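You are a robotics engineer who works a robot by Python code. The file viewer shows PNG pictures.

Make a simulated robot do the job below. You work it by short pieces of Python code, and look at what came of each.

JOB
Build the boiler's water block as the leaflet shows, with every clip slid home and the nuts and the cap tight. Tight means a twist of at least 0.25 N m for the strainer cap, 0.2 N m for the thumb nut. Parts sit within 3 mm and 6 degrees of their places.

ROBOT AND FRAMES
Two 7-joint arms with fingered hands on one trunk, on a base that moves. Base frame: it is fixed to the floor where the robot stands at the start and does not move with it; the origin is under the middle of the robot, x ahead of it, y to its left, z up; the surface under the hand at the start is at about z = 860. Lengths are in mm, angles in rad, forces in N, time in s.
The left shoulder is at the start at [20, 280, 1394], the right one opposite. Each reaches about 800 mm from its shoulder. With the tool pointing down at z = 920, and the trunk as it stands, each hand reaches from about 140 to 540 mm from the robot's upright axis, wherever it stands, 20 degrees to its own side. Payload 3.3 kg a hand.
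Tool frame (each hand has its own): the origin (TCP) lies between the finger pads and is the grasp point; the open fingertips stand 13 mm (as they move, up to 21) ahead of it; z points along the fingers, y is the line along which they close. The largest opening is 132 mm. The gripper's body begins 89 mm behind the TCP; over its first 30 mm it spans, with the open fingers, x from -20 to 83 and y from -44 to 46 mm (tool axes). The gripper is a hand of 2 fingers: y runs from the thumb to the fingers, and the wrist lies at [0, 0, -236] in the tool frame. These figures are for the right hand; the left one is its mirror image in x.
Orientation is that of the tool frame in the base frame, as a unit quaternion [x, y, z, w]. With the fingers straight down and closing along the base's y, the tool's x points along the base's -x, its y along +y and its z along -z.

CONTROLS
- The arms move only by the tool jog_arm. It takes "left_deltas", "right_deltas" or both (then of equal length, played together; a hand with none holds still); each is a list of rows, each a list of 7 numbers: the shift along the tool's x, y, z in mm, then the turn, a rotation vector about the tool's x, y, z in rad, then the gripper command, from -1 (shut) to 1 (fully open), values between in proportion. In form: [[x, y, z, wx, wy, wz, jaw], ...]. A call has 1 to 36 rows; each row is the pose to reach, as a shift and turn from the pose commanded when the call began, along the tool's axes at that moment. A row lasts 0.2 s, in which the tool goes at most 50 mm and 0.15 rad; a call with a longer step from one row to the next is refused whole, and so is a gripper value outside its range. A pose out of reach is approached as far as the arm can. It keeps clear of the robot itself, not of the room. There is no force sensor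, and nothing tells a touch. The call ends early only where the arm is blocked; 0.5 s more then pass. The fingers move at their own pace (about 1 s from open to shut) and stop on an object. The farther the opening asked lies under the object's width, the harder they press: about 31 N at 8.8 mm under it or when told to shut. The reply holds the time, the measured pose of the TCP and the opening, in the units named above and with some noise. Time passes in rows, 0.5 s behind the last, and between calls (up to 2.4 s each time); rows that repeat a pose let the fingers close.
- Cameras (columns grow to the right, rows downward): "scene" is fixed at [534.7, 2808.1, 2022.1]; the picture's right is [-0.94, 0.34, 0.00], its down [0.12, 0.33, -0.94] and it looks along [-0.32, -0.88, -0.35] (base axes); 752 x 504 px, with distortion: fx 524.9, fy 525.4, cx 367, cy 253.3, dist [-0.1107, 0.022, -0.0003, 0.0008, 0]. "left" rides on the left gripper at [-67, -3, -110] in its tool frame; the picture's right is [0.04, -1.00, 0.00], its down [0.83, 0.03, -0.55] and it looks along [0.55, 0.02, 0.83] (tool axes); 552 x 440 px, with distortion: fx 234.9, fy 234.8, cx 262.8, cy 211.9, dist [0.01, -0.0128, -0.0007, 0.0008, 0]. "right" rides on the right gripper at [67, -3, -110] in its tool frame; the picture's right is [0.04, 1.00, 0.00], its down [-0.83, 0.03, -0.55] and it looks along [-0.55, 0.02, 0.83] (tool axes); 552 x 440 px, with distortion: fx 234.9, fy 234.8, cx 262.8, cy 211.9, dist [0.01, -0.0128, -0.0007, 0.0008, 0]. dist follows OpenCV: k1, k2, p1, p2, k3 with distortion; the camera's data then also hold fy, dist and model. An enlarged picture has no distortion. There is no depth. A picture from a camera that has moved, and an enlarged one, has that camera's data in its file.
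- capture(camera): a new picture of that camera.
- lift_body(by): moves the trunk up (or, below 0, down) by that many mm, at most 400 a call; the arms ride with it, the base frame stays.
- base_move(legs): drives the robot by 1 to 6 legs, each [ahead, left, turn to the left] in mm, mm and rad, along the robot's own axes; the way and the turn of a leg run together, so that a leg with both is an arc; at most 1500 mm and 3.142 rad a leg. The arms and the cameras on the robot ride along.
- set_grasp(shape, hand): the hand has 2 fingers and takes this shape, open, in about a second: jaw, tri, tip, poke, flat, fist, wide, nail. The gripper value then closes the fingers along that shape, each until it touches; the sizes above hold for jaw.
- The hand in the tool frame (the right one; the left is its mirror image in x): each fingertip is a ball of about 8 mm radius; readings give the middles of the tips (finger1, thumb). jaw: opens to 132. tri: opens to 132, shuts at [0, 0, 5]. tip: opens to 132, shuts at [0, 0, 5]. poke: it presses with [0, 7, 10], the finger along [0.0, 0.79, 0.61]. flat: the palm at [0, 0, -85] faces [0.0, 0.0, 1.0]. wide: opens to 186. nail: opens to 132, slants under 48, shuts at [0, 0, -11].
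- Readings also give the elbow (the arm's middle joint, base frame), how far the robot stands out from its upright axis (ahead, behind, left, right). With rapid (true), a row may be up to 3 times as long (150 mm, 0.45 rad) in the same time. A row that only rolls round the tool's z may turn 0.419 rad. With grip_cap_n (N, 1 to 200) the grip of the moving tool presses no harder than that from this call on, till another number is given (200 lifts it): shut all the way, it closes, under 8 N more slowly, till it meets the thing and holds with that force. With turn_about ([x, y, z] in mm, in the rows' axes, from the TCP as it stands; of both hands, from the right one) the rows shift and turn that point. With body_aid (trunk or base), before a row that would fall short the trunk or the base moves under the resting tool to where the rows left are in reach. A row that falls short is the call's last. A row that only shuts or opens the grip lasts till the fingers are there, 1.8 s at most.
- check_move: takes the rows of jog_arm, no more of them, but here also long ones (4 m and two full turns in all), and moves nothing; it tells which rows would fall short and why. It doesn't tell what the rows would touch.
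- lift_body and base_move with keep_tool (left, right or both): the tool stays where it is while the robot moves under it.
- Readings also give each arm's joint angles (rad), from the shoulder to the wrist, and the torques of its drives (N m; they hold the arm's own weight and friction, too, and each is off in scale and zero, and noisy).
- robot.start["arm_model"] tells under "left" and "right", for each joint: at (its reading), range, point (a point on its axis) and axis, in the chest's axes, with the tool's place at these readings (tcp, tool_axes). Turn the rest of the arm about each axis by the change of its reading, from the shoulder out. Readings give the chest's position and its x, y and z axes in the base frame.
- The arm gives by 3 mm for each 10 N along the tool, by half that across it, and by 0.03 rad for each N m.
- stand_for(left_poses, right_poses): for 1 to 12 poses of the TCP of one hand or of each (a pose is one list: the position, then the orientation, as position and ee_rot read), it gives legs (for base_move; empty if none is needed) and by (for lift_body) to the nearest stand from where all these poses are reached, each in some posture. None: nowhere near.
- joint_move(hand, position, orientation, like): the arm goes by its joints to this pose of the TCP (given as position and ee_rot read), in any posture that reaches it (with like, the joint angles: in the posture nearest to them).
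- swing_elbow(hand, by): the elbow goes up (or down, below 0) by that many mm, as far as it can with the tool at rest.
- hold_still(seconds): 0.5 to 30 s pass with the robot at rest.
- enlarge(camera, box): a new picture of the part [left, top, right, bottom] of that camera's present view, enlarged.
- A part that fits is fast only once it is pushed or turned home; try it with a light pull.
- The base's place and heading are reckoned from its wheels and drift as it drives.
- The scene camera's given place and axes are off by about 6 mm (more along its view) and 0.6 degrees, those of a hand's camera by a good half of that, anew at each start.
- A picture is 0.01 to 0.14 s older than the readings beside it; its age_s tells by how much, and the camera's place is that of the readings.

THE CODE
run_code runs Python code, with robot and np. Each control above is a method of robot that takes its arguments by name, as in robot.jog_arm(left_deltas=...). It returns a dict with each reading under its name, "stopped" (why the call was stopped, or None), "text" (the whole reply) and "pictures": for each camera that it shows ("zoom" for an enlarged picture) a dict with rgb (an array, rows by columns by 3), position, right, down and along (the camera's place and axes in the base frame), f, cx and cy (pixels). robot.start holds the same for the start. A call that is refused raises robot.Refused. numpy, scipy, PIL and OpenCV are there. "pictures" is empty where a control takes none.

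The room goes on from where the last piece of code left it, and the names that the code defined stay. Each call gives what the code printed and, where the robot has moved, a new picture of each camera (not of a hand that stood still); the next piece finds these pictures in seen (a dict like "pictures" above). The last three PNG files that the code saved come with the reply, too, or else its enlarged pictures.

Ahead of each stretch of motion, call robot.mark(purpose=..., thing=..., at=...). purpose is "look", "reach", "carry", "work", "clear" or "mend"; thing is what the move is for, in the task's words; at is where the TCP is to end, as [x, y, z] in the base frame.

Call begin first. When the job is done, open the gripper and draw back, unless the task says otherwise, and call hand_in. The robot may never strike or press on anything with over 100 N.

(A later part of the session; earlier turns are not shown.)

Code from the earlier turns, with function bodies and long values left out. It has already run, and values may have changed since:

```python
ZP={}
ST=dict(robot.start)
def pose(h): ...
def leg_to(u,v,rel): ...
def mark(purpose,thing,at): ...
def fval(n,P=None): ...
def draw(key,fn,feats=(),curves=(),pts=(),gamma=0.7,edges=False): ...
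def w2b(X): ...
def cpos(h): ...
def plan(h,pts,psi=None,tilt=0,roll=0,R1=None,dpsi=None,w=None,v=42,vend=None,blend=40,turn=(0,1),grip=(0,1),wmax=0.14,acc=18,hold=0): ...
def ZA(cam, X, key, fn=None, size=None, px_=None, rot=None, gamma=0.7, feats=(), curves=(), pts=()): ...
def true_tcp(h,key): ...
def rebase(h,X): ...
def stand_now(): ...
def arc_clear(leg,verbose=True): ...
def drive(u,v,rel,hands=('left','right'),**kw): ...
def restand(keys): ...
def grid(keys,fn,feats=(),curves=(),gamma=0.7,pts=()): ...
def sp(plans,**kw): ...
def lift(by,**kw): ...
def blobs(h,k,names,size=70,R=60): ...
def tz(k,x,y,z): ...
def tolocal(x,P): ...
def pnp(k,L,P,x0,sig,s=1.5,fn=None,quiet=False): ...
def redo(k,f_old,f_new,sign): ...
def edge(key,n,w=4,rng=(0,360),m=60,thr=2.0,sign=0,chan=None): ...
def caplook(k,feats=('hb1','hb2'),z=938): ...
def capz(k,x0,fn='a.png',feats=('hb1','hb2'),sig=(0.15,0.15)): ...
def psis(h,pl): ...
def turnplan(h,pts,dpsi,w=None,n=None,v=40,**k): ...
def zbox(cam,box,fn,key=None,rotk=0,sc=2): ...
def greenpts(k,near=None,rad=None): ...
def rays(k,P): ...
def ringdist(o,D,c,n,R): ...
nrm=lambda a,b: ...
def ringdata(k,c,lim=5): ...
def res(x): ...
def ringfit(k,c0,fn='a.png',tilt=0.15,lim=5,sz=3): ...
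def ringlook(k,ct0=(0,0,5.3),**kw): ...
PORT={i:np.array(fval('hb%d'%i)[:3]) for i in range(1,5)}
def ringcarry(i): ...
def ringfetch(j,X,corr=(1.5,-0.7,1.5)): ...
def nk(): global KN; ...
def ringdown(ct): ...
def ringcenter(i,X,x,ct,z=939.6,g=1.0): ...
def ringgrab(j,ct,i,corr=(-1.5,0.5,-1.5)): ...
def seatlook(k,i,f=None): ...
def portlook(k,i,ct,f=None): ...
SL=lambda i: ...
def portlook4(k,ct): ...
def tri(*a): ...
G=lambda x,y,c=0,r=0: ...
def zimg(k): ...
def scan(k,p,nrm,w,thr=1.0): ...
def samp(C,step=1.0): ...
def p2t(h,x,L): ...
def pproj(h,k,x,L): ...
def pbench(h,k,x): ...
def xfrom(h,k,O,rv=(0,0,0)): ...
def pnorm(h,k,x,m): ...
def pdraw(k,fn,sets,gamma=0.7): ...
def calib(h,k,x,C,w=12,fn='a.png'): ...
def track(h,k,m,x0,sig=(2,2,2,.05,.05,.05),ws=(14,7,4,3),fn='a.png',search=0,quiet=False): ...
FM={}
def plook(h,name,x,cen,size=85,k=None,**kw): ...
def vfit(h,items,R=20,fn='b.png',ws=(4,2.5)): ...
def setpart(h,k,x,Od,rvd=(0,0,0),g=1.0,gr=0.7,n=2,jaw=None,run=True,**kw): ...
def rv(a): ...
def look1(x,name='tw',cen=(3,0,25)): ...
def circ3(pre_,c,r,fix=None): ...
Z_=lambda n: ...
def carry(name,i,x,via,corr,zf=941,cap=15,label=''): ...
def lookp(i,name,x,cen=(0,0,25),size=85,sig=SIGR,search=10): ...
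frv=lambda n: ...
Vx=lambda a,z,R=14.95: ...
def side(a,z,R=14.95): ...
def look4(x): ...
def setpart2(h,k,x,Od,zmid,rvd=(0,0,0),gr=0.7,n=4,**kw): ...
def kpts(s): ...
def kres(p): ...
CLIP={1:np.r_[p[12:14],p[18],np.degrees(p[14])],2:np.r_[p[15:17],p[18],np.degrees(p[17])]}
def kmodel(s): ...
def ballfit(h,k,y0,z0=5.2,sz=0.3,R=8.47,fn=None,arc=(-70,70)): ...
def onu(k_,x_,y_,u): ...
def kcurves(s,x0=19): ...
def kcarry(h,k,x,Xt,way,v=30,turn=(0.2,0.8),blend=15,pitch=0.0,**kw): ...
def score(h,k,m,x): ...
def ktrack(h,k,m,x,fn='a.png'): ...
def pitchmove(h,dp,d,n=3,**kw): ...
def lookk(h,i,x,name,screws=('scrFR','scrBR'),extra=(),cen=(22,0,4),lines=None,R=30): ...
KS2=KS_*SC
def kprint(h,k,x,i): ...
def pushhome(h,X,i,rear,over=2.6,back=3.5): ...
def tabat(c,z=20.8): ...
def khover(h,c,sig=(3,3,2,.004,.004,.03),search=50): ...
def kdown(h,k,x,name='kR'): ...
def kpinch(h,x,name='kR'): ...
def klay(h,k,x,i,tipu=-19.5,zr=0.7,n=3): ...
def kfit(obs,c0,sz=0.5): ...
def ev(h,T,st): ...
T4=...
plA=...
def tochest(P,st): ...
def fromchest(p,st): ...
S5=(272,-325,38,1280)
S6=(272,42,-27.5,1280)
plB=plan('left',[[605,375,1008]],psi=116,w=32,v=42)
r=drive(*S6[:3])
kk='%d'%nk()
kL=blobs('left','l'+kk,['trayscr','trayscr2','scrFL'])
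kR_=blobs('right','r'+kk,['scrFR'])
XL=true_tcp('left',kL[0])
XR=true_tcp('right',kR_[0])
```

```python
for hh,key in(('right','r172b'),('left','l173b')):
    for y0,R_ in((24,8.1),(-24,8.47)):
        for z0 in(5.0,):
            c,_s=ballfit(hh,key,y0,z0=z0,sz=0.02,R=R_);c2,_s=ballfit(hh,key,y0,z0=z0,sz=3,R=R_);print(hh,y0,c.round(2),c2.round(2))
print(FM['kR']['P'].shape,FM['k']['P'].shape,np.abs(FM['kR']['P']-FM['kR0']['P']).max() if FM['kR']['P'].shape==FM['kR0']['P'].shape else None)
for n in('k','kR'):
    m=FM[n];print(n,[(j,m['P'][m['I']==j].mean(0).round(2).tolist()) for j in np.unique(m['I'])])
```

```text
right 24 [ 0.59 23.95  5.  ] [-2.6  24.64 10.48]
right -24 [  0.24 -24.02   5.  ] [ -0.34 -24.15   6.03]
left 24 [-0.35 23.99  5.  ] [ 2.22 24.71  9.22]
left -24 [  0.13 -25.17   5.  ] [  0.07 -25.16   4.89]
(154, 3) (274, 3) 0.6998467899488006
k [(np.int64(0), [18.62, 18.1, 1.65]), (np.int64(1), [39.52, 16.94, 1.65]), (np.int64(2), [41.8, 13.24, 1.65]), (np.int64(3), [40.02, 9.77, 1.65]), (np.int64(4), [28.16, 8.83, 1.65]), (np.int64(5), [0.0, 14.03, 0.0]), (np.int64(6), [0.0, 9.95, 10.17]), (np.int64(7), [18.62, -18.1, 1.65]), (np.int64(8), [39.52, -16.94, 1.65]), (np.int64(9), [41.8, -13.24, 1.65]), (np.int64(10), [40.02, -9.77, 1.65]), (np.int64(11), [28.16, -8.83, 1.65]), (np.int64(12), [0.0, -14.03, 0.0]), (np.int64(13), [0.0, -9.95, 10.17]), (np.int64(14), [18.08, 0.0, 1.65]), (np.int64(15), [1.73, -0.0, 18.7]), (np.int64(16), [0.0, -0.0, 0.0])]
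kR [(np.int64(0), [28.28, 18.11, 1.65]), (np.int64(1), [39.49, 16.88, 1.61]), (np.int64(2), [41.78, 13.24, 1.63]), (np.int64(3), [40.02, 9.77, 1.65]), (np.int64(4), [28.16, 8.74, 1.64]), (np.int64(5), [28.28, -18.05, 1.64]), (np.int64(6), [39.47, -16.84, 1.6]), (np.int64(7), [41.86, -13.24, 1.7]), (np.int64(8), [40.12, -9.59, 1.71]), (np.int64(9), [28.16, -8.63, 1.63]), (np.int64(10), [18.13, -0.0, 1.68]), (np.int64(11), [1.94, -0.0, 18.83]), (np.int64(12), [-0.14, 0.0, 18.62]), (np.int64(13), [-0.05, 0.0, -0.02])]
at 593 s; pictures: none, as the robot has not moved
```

```python
ks=[kk for kk in ZP if kk.startswith('r1') and kk.endswith('p') and 148<=int(kk[1:4])<=169];print(ks)
for key in ks:
    out=[]
    for y0,R_ in((1,8.1),(-1,8.47)):
        best=None
        for ya in(16,19,22,24):
            try:
                c,s_=ballfit('right',key,y0*ya,z0=5,sz=0.02,R=R_,arc=(-60,20));t=np.gradient(s_,axis=0);t/=np.linalg.norm(t,axis=1)[:,None];d,b,ok=scan(key,s_,np.c_[-t[:,1],t[:,0]],3);sc=(ok&(abs(d)<1.2)).mean()*np.median(b)
                if best is None or sc>best[0]: best=(sc,c)
            except Exception as e: pass
        out.append((round(best[0],1),best[1].round(2).tolist()) if best else None)
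    print(key,out)
grid(['r164p','r165p','r166p','r167p'],'a.png')
```

```text
['r148p', 'r149p', 'r150p', 'r151p', 'r152p', 'r153p', 'r154p', 'r155p', 'r156p', 'r157p', 'r158p', 'r159p', 'r160p', 'r161p', 'r162p', 'r163p', 'r164p', 'r165p', 'r166p', 'r167p', 'r168p', 'r169p']
r148p [(np.float64(1.9), [-2.12, 23.66, 5.0]), (np.float64(1.5), [2.14, -23.61, 5.0])]
r149p [(np.float64(1.4), [-2.29, 23.71, 5.0]), (np.float64(1.3), [2.28, -23.57, 5.0])]
r150p [(np.float64(0.8), [-2.4, 23.74, 5.0]), (np.float64(1.2), [2.17, -23.41, 5.0])]
r151p [(np.float64(12.4), [0.66, 25.4, 5.0]), (np.float64(1.1), [0.9, -23.02, 5.0])]
r152p [(np.float64(1.6), [0.89, 24.04, 5.0]), (np.float64(5.1), [0.49, -24.36, 5.0])]
r153p [(np.float64(5.3), [0.52, 21.39, 5.0]), (np.float64(4.6), [0.42, -22.47, 5.0])]
r154p [(np.float64(0.6), [-4.2, 24.65, 5.0]), (np.float64(2.8), [0.66, -15.17, 5.0])]
r155p [(np.float64(1.4), [0.61, 15.9, 5.0]), (np.float64(3.3), [0.84, -15.24, 5.0])]
r156p [(np.float64(1.5), [0.15, 15.82, 5.0]), (np.float64(4.2), [0.71, -15.2, 5.0])]
r157p [(np.float64(2.2), [0.14, 15.82, 5.0]), (np.float64(6.8), [0.0, -15.06, 5.0])]
r158p [(np.float64(1.8), [0.3, 15.85, 5.0]), (np.float64(7.4), [0.06, -15.07, 5.0])]
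r159p [(np.float64(1.8), [0.31, 15.85, 5.0]), (np.float64(7.7), [0.04, -15.07, 5.0])]
r160p [(np.float64(1.7), [0.31, 15.86, 5.0]), (np.float64(7.1), [0.01, -15.06, 5.0])]
r161p [(np.float64(2.6), [0.18, 15.87, 5.0]), (np.float64(5.0), [0.56, -15.16, 5.0])]
r162p [(np.float64(0.2), [-1.63, 15.77, 5.0]), (np.float64(0.2), [0.15, -21.81, 5.0])]
r163p [(np.float64(0.5), [1.83, 23.27, 5.0]), (np.float64(3.8), [-0.29, -23.94, 5.0])]
r164p [(np.float64(3.1), [0.09, 19.41, 5.0]), (np.float64(4.1), [-0.15, -21.38, 5.0])]
r165p [(np.float64(2.7), [0.38, 15.89, 5.0]), (np.float64(3.2), [-0.08, -15.1, 5.0])]
r166p [(np.float64(1.6), [0.37, 15.9, 5.0]), (np.float64(2.4), [0.07, -14.95, 5.0])]
r167p [(np.float64(1.6), [0.28, 15.9, 5.0]), (np.float64(3.5), [-0.09, -14.9, 5.0])]
r168p [(np.float64(2.3), [0.27, 15.9, 5.0]), (np.float64(4.5), [-0.03, -14.92, 5.0])]
r169p [(np.float64(2.5), [0.26, 15.91, 5.0]), (np.float64(4.6), [-0.08, -14.91, 5.0])]
at 593 s; pictures: a.png
```

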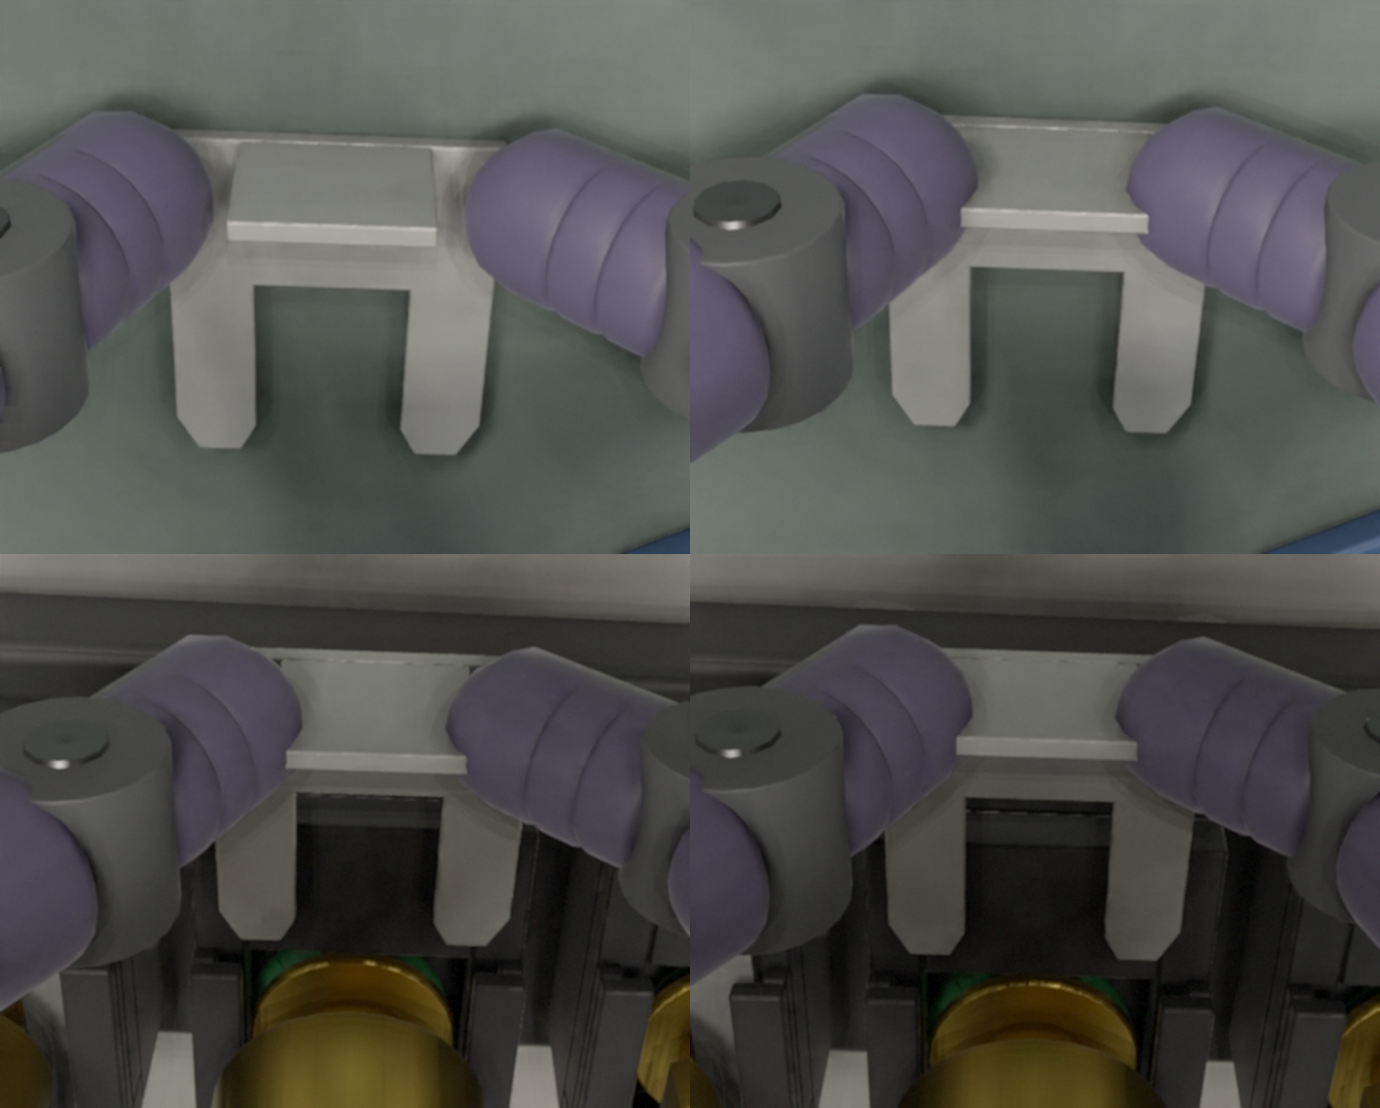

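```python
KXs={'right':np.array([0.15,0,20.8]),'left':np.array([-0.3,0,20.8])};KX=KXs['left'];h='left'
rebase('left',XL);rebase('right',XR)
T=tabat(CLIP[3])+[0,0,4.5];mark('reach','clip at the back left',T)
r=lift(-55);print(r['stopped'])
pl=plan(h,[T+[-8,0,22],T],psi=88.8,w=32,v=36,blend=15,turn=(0,0.7));print([np.round(w2b(p[0])).tolist() for p in pl])
r=sp({h:pl},grip_cap_n=15);print(r['stopped'])
k,x=khover(h,CLIP[3])
```

```text
left moved [ -0.5   1.  -53.2]
right moved [ -0.5  -0.4 -53.4]
None
[[826.0, 334.0, 949.0], [839.0, 347.0, 939.0], [859.0, 367.0, 923.0], [879.0, 386.0, 907.0], [889.0, 391.0, 889.0], [891.0, 391.0, 882.0]]
left uvz [889.66 389.54 882.53] psi 89.27 lean(mrad) [-11.98   4.07] w 33.2 tips [[-0.6, 25.0, 4.3], [-0.2, -24.8, 3.6]]
   q [1.497, 0.942, -2.032, 0.757, -1.166, 0.339, -1.208] tau [10.77, 0.8, 2.91, -1.38, -0.21, 0.0, 0.03] elbow [ 692.  385. 1252.] chest z 1282.2 t 596.4
   meas-cmd [-1.43 -1.21  0.23] rot mrad [ 4.11 11.96  8.19] rows 6
None
tool [ 1.39 -1.81 24.03] [ 0.54 -0.02  0.15] sd [0.09 0.03 0.13] [0.12 0.09 0.06] med 0.47 inl 0.79 | bench [890.71 389.18 857.58] [  0.08   0.3  -90.81]
at 596 s; pictures: scene, right, left, a.png
```

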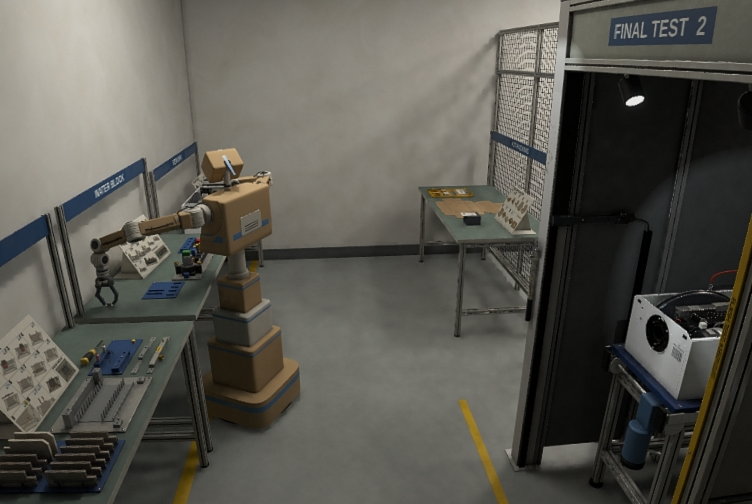

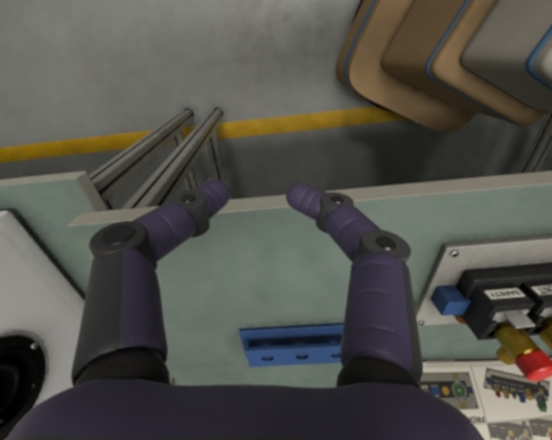

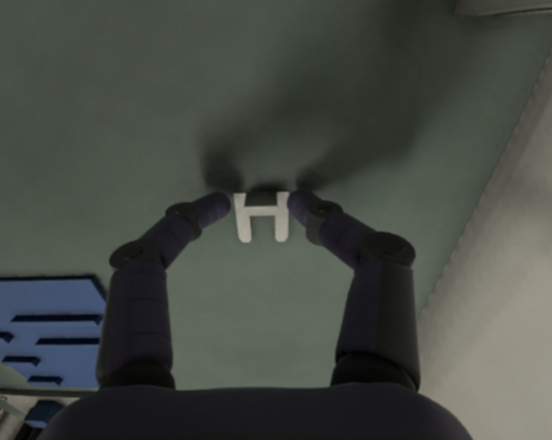

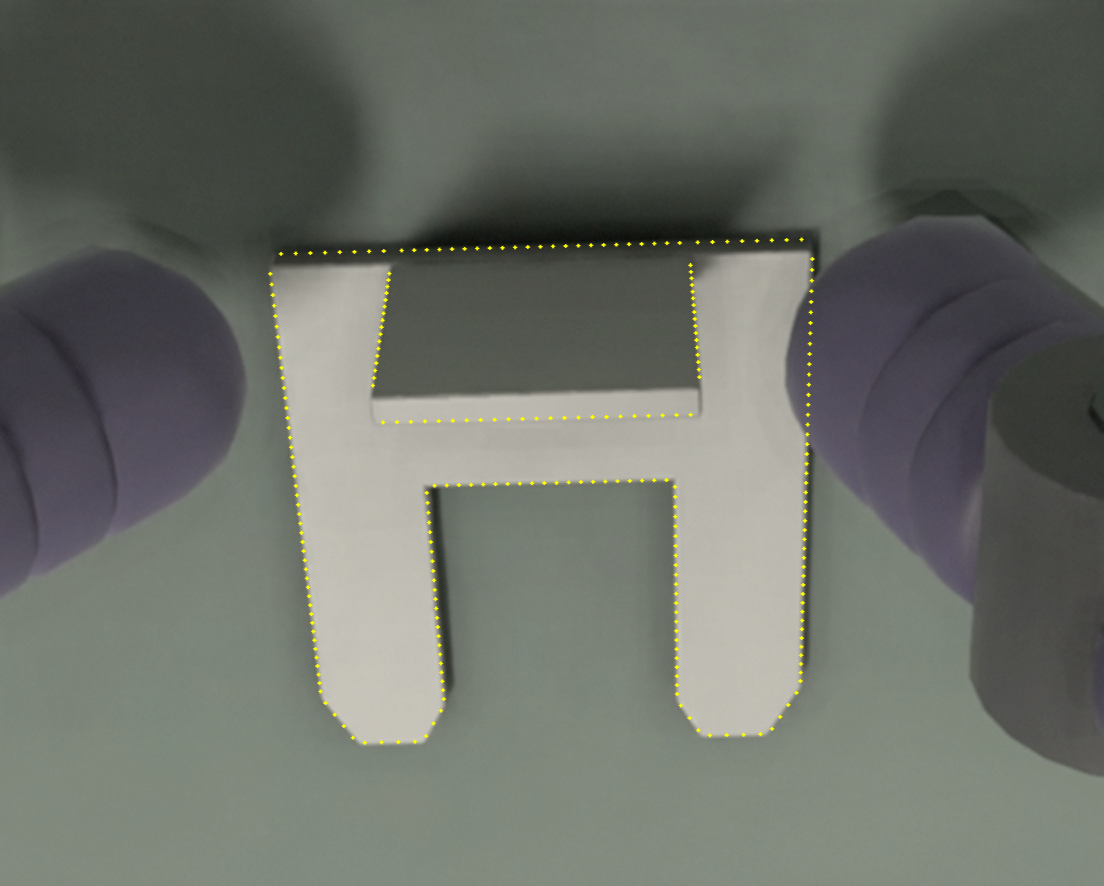

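```python
KX=KXs['left']=np.array([-0.3,-0.4,20.8])
FM['kL']=calib(h,k,x,kcurves(KS2),w=10,fn='b.png')
k,x=kdown(h,k,x,name='kL')
```

```text
0 l shift px 0.1 inl 1.0 str 29.8 | 1 l shift px 0.9 inl 1.0 str 18.6 | 2 l shift px -1.0 inl 1.0 str 19.0 | 3 l shift px -0.9 inl 1.0 str 20.9 | 4 l shift px -0.8 inl 1.0 str 23.8 | 5 l shift px -0.2 inl 1.0 str 23.7 | 6 l shift px -0.6 inl 1.0 str 22.6 | 7 l shift px 1.7 inl 1.0 str 20.7 | 8 l shift px 0.9 inl 1.0 str 20.1 | 9 l shift px 0.4 inl 1.0 str 28.8 | 10 l shift px -0.1 inl 1.0 str 20.0 | 11 l shift px -1.0 inl 1.0 str 4.2 | 12 l shift px 0.6 inl 1.0 str 22.6 | 13 l shift px 2.1 inl 0.79 str 8.5 | 
left uvz [890.92 389.18 879.93] psi 89.27 lean(mrad) [-11.98   4.07] w 26.2 tips [[-0.3, 18.2, 4.3], [0.6, -19.8, 4.3]]
   q [1.487, 0.929, -2.035, 0.74, -1.159, 0.349, -1.208] tau [11.5, 1.29, 3.1, -0.82, -0.01, -0.06, 0.04] elbow [ 693.  381. 1251.] chest z 1282.2 t 597.2
   meas-cmd [0.34 0.4  1.53] rot mrad [ 4.11 11.96  8.19] rows 2
tool [-0.56 -0.33 21.07] [ 0.59 -0.04  0.93] sd [0.1  0.07 0.15] [0.18 0.08 0.14] med 0.34 inl 0.98 | bench [890.66 389.56 857.47] [  0.2    0.34 -91.68]
at 597 s; pictures: scene, left, b.png, a.png
```

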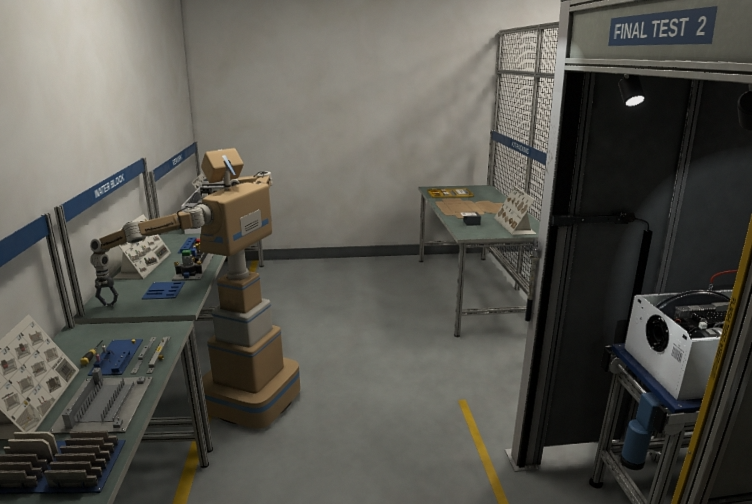

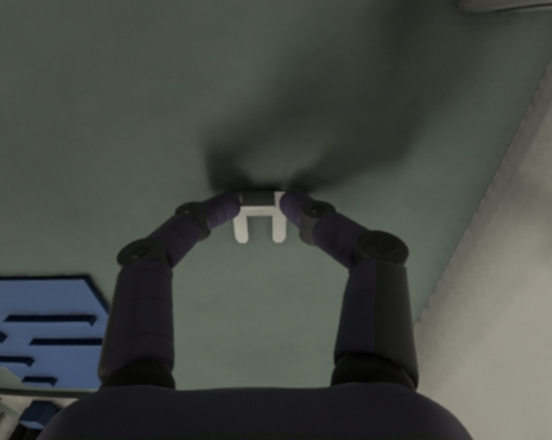

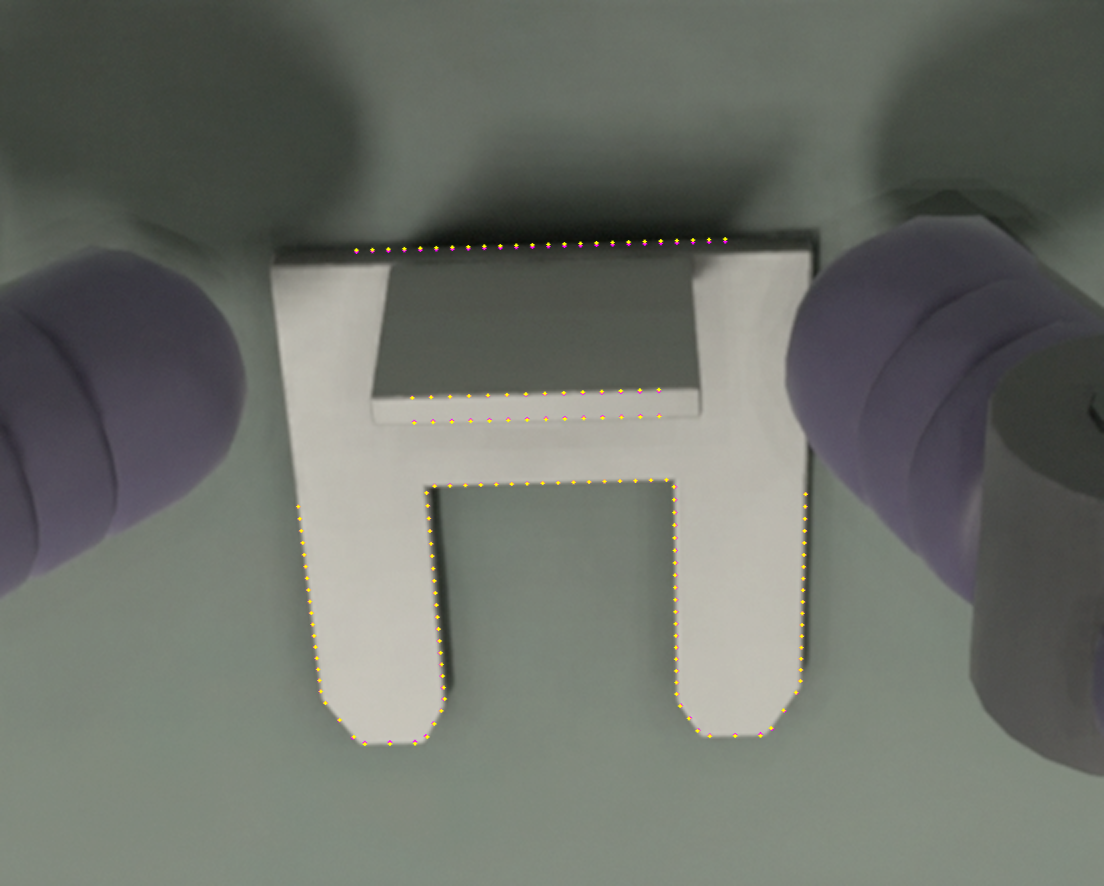

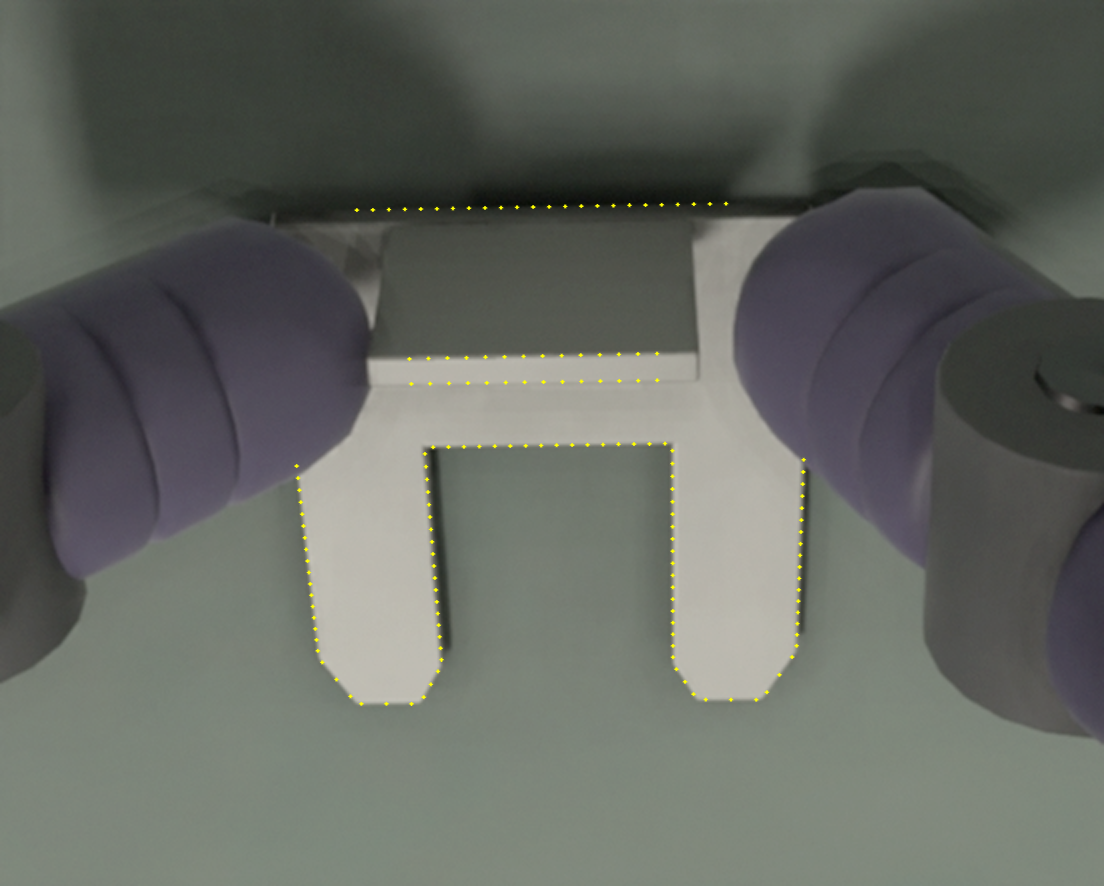

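```python
k,x=kpinch(h,x*[1,0.5,1,1,1,1],name='kL')
```

```text
left uvz [891.13 388.83 880.43] psi 89.27 lean(mrad) [-11.98   4.07] w 16.3 tips [[0.4, 14.4, 4.4], [-0.2, -15.9, 3.1]]
   q [1.485, 0.925, -2.039, 0.73, -1.157, 0.354, -1.211] tau [11.56, 1.18, 2.74, -1.45, -0.07, -0.04, -0.03] elbow [ 693.  381. 1250.] chest z 1282.2 t 598.4
   meas-cmd [ 0.43 -0.21  2.03] rot mrad [ 4.11 11.96  8.19] rows 1
tool [-0.95 -0.37 19.37] [ 0.62 -1.68  0.42] sd [0.11 0.09 0.16] [0.3  0.08 0.17] med 0.32 inl 0.94 | bench [890.61 390.74 859.19] [  1.5    1.45 -91.14]
at 598 s; pictures: scene, left, c.png
```

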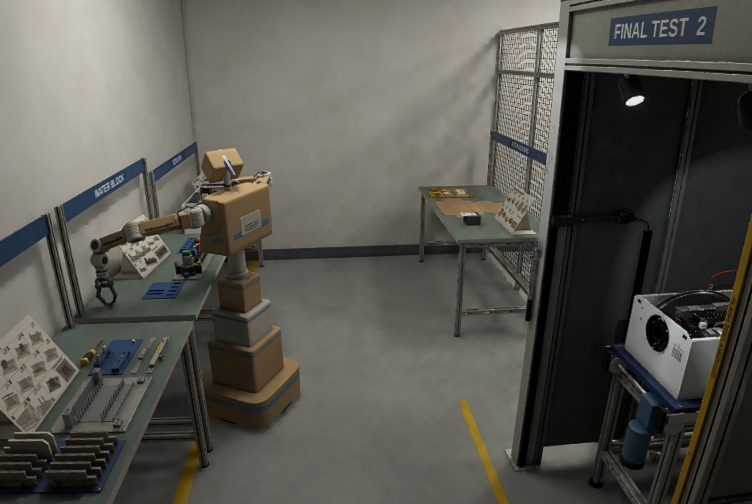

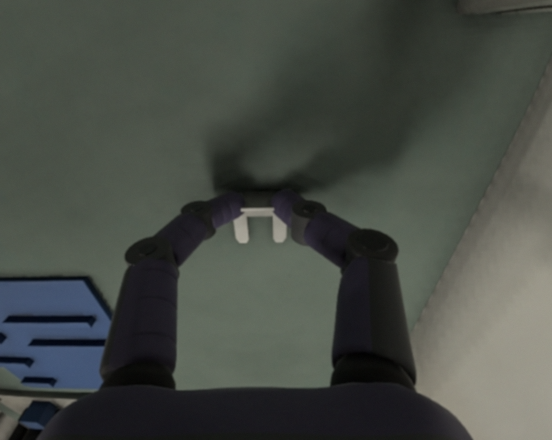

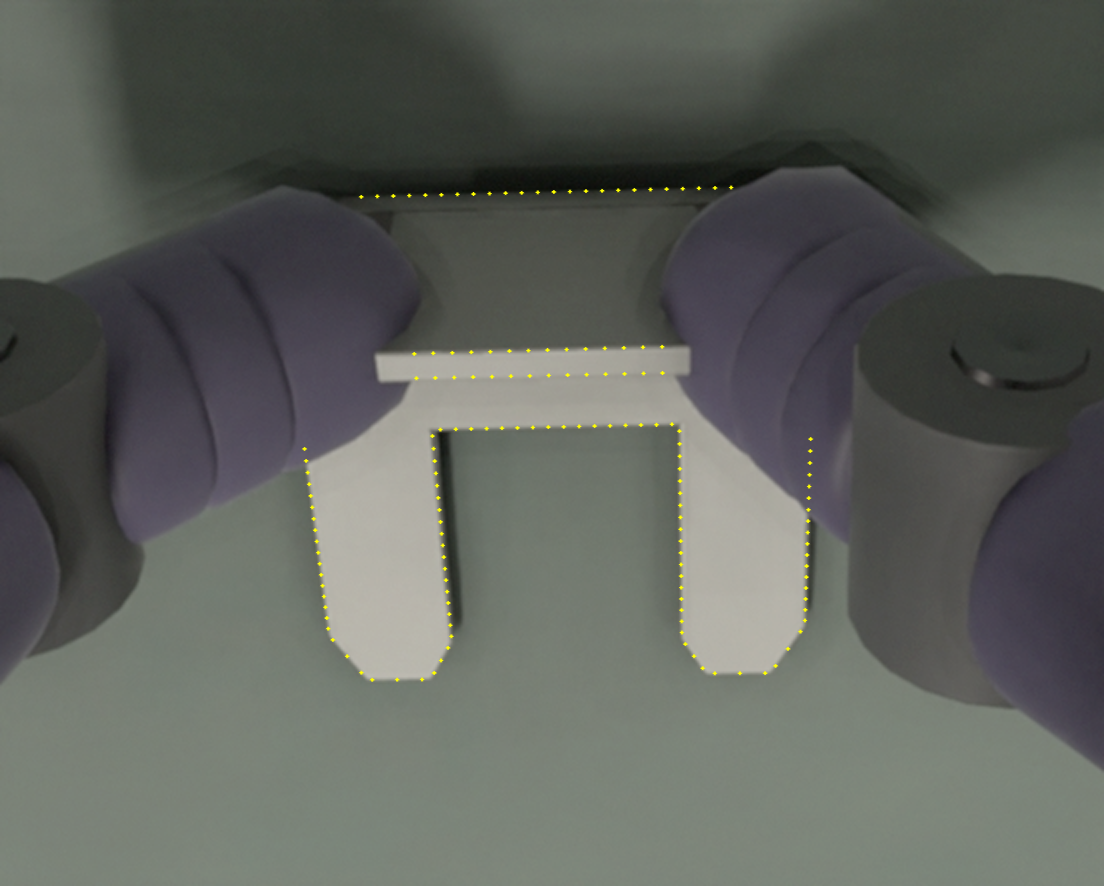

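```python
st=stand_now();Pp=fromchest([330,335,-322],st);print(Pp.round())
leg=leg_to(*S5[:3]);print(leg);arc=arc_clear(leg)
for hh,pc in(('right',tochest(cpos('right'),st)),('left',np.array([330,335,-322]))):
    print(hh,pc.round(),[fromchest(pc,(*o[:3],st[3])).round().tolist() for o in arc[::4]])
mark('carry','clip for port 1 (3-way valve)',[502,PORT[1][1],938])
X=cpos(h);pl=plan(h,[X+[-3,-2,24],X+[-45,-45,52],Pp],psi=180-38+st[2],v=36,blend=20,turn=(0.25,0.95));print([np.round(w2b(p[0])).tolist() for p in pl])
r=sp({h:pl},grip_cap_n=15);print(r['stopped'])
k='l%dp'%nk();p,Rm=pose(h);ZA(h,w2b(p+Rm.apply(p2t(h,x,(14,0,6))[0])),k,size=75,rot=False);x=ktrack(h,k,FM['kL'],x)
```

```text
[723. 184. 960.]
[-37.313072912883875, -386.74528492544613, 1.149788515513163]
min leg clearance 162.0 column to edge 15.0 end [ 272. -325.   38.]
right [ 332. -492. -320.] [[338.0, -548.0, 962.0], [436.0, -587.0, 962.0], [540.0, -603.0, 962.0], [645.0, -595.0, 962.0], [746.0, -563.0, 962.0], [836.0, -509.0, 962.0]]
left [ 330  335 -322] [[723.0, 184.0, 960.0], [644.0, 214.0, 960.0], [560.0, 224.0, 960.0], [477.0, 215.0, 960.0], [397.0, 187.0, 960.0], [326.0, 142.0, 960.0]]
[[890.0, 388.0, 886.0], [882.0, 381.0, 905.0], [861.0, 360.0, 920.0], [841.0, 337.0, 931.0], [821.0, 311.0, 936.0], [801.0, 286.0, 941.0], [781.0, 260.0, 946.0], [761.0, 234.0, 951.0], [741.0, 208.0, 956.0], [728.0, 190.0, 959.0], [723.0, 184.0, 960.0]]
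left uvz [725.58 181.81 960.39] psi 114.38 lean(mrad) [-7.27  3.33] w 16.3 tips [[0.4, 14.4, 4.4], [0.7, -14.8, 3.8]]
   q [1.855, 0.895, -2.03, 2.044, -1.281, 0.049, 0.452] tau [10.59, -1.23, 4.94, 0.14, -0.1, 0.03, -0.06] elbow [ 696.  372. 1327.] chest z 1281.0 t 601.7
   meas-cmd [ 2.35 -2.48  0.19] rot mrad [3.35 7.26 4.53] rows 11
None
tool [-1.22 -0.26 19.74] [ 0.79 -4.85  0.3 ] sd [0.12 0.12 0.19] [0.32 0.1  0.21] med 0.44 inl 0.79 | bench [724.71 185.45 939.57] [  3.57   4.47 -65.79]
at 602 s; pictures: scene, left, a.png
```

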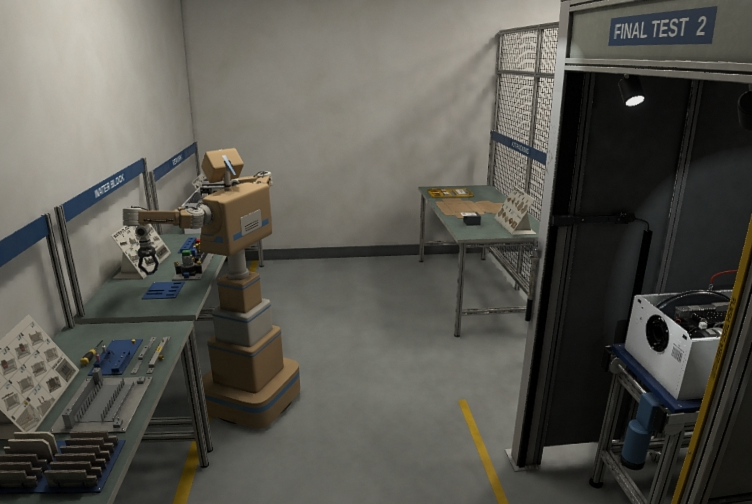

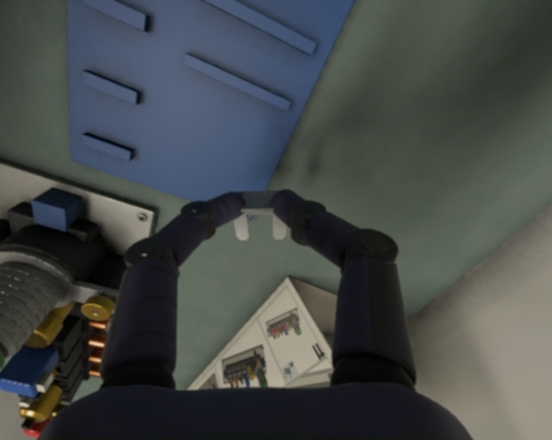

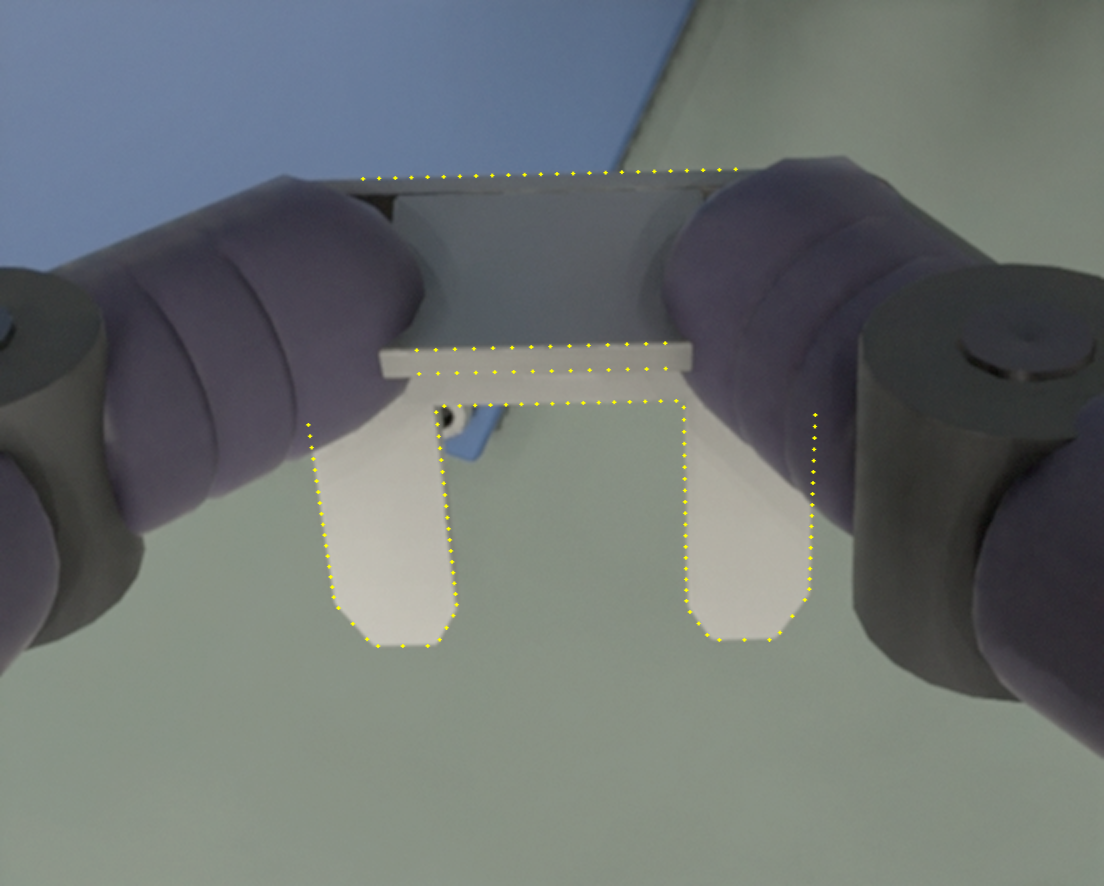

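```python
S5=(270,-327,38,1281);print(ev('right',T4,S5))
r=drive(*S5[:3]);print(r['stopped'])
```

```text
(np.float64(0.0), np.float64(0.23), np.float64(0.57), np.float64(2.69), array([-16., -21., -40.]))
stand [ 269.8 -328.4   38.  1280.5]
left uvz [324.55 141.35 960.14] psi 180.14 lean(mrad) [-7.34 -5.11] w 15.6 tips [[0.4, 14.4, 4.4], [0.7, -14.8, 3.8]]
   q [1.855, 0.895, -2.03, 2.044, -1.281, 0.049, 0.452] tau [10.83, -2.41, 5.23, 0.23, -0.16, 0.07, 0.04] elbow [ 140.  194. 1323.] chest z 1280.5 t 605.1
   meas-cmd [1.24 2.56 0.09] rot mrad [-5.1   7.35  3.28]
right uvz [ 833.75 -512.11  961.32] psi 237.57 lean(mrad) [-4.79 -3.61] w 31.4 tips [[0.2, 23.6, 5.2], [0.6, -23.5, 4.8]]
   q [1.754, 1.251, -1.855, 1.709, -1.449, 0.038, 0.112] tau [8.5, -1.13, 3.92, -0.55, -0.02, 0.14, -0.05] elbow [ 717. -676. 1294.] chest z 1280.5 t 605.1
   meas-cmd [ 0.4   0.18 -0.89] rot mrad [-3.61  4.8   1.11]
None
at 605 s; pictures: scene, right, left
```

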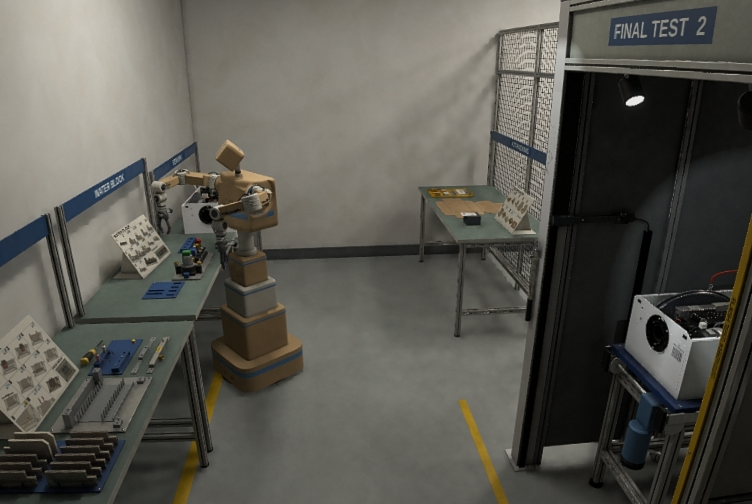

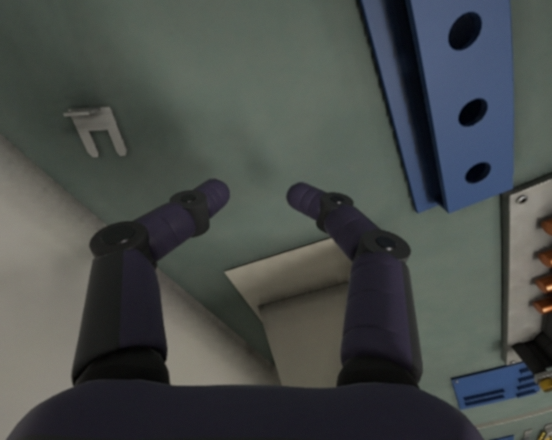

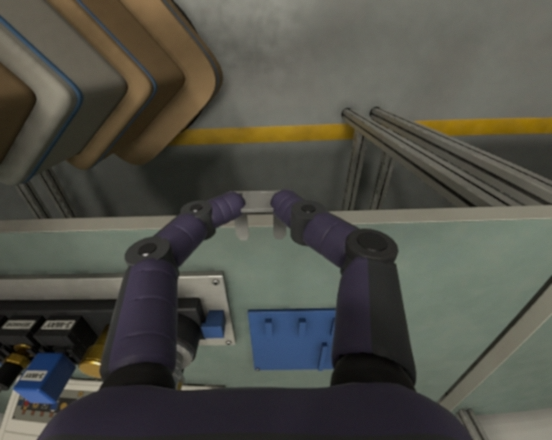

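```python
kk='%d'%nk()
kL=blobs('left','l'+kk,['scrFL','scrBL','trayscr']);kR_=blobs('right','r'+kk,['scrBR'])
restand(kL+kR_);grid(kL+kR_,'b.png',feats=['trayscr','scrBL','scrFL','scrBR']);print(stand_now())
XL=true_tcp('left',kL[0]);XR=true_tcp('right',kR_[0])
ZA('right',[952,-596,860],'r'+kk+'p',size=100,rot=False)
xk=track('right','r'+kk+'p',samp(kcurves(KS2,x0=1)),xfrom('right','r'+kk+'p',CLIP[4][:3],(0,0,np.radians(CLIP[4][3]))),sig=(4,4,2,.004,.004,.03),search=80)
k='l%sp'%kk;p,Rm=pose(h);ZA(h,w2b(p+Rm.apply(p2t(h,x,(14,0,6))[0])),k,size=75,rot=False);x=ktrack(h,k,FM['kL'],x,fn='c.png')
```

```text
obs 4 median rms 0.29 worst [('l178_scrBL', 'scrBL', 0.4), ('l178_trayscr', 'trayscr', 0.4), ('l178_scrFL', 'scrFL', 0.1), ('r178_scrBR', 'scrBR', 0.0)]
st8 [ 1.01 -3.52  0.07] mrad [  0.34  -0.61 -20.22] +- [0.88 0.87 0.55 1.43 1.36 1.77]
(np.float64(272.68331594795825), np.float64(-333.1215345365637), np.float64(38.018660218906156), 1280.5)
left true tcp [326.85 138.73 958.79]  -cmd [ 1.45  4.55 -1.32]  reading-true [-0.22 -1.99  1.41] rot-cmd mrad [-4.08  5.98  2.33]
right true tcp [ 835.57 -515.33  961.64]  -cmd [-0.59  1.   -0.84]  reading-true [ 0.99 -0.82 -0.05] rot-cmd mrad [-3.62  4.97 -1.3 ]
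tool [  22.05 -143.74  104.78] [ 0.15 -0.41 -5.1 ] sd [0.1  0.24 0.36] [0.15 0.13 0.12] med 0.4 inl 0.89 | bench [ 944.49 -611.5   856.7 ] [ 0.03 -0.12 62.6 ]
tool [-1.77 -0.34 18.78] [ 1.21 -5.76  0.19] sd [0.13 0.12 0.2 ] [0.35 0.09 0.21] med 0.46 inl 0.74 | bench [324.97 139.   940.02] [ 0.98  6.07 -0.05]
at 605 s; pictures: b.png, a.png, c.png
```

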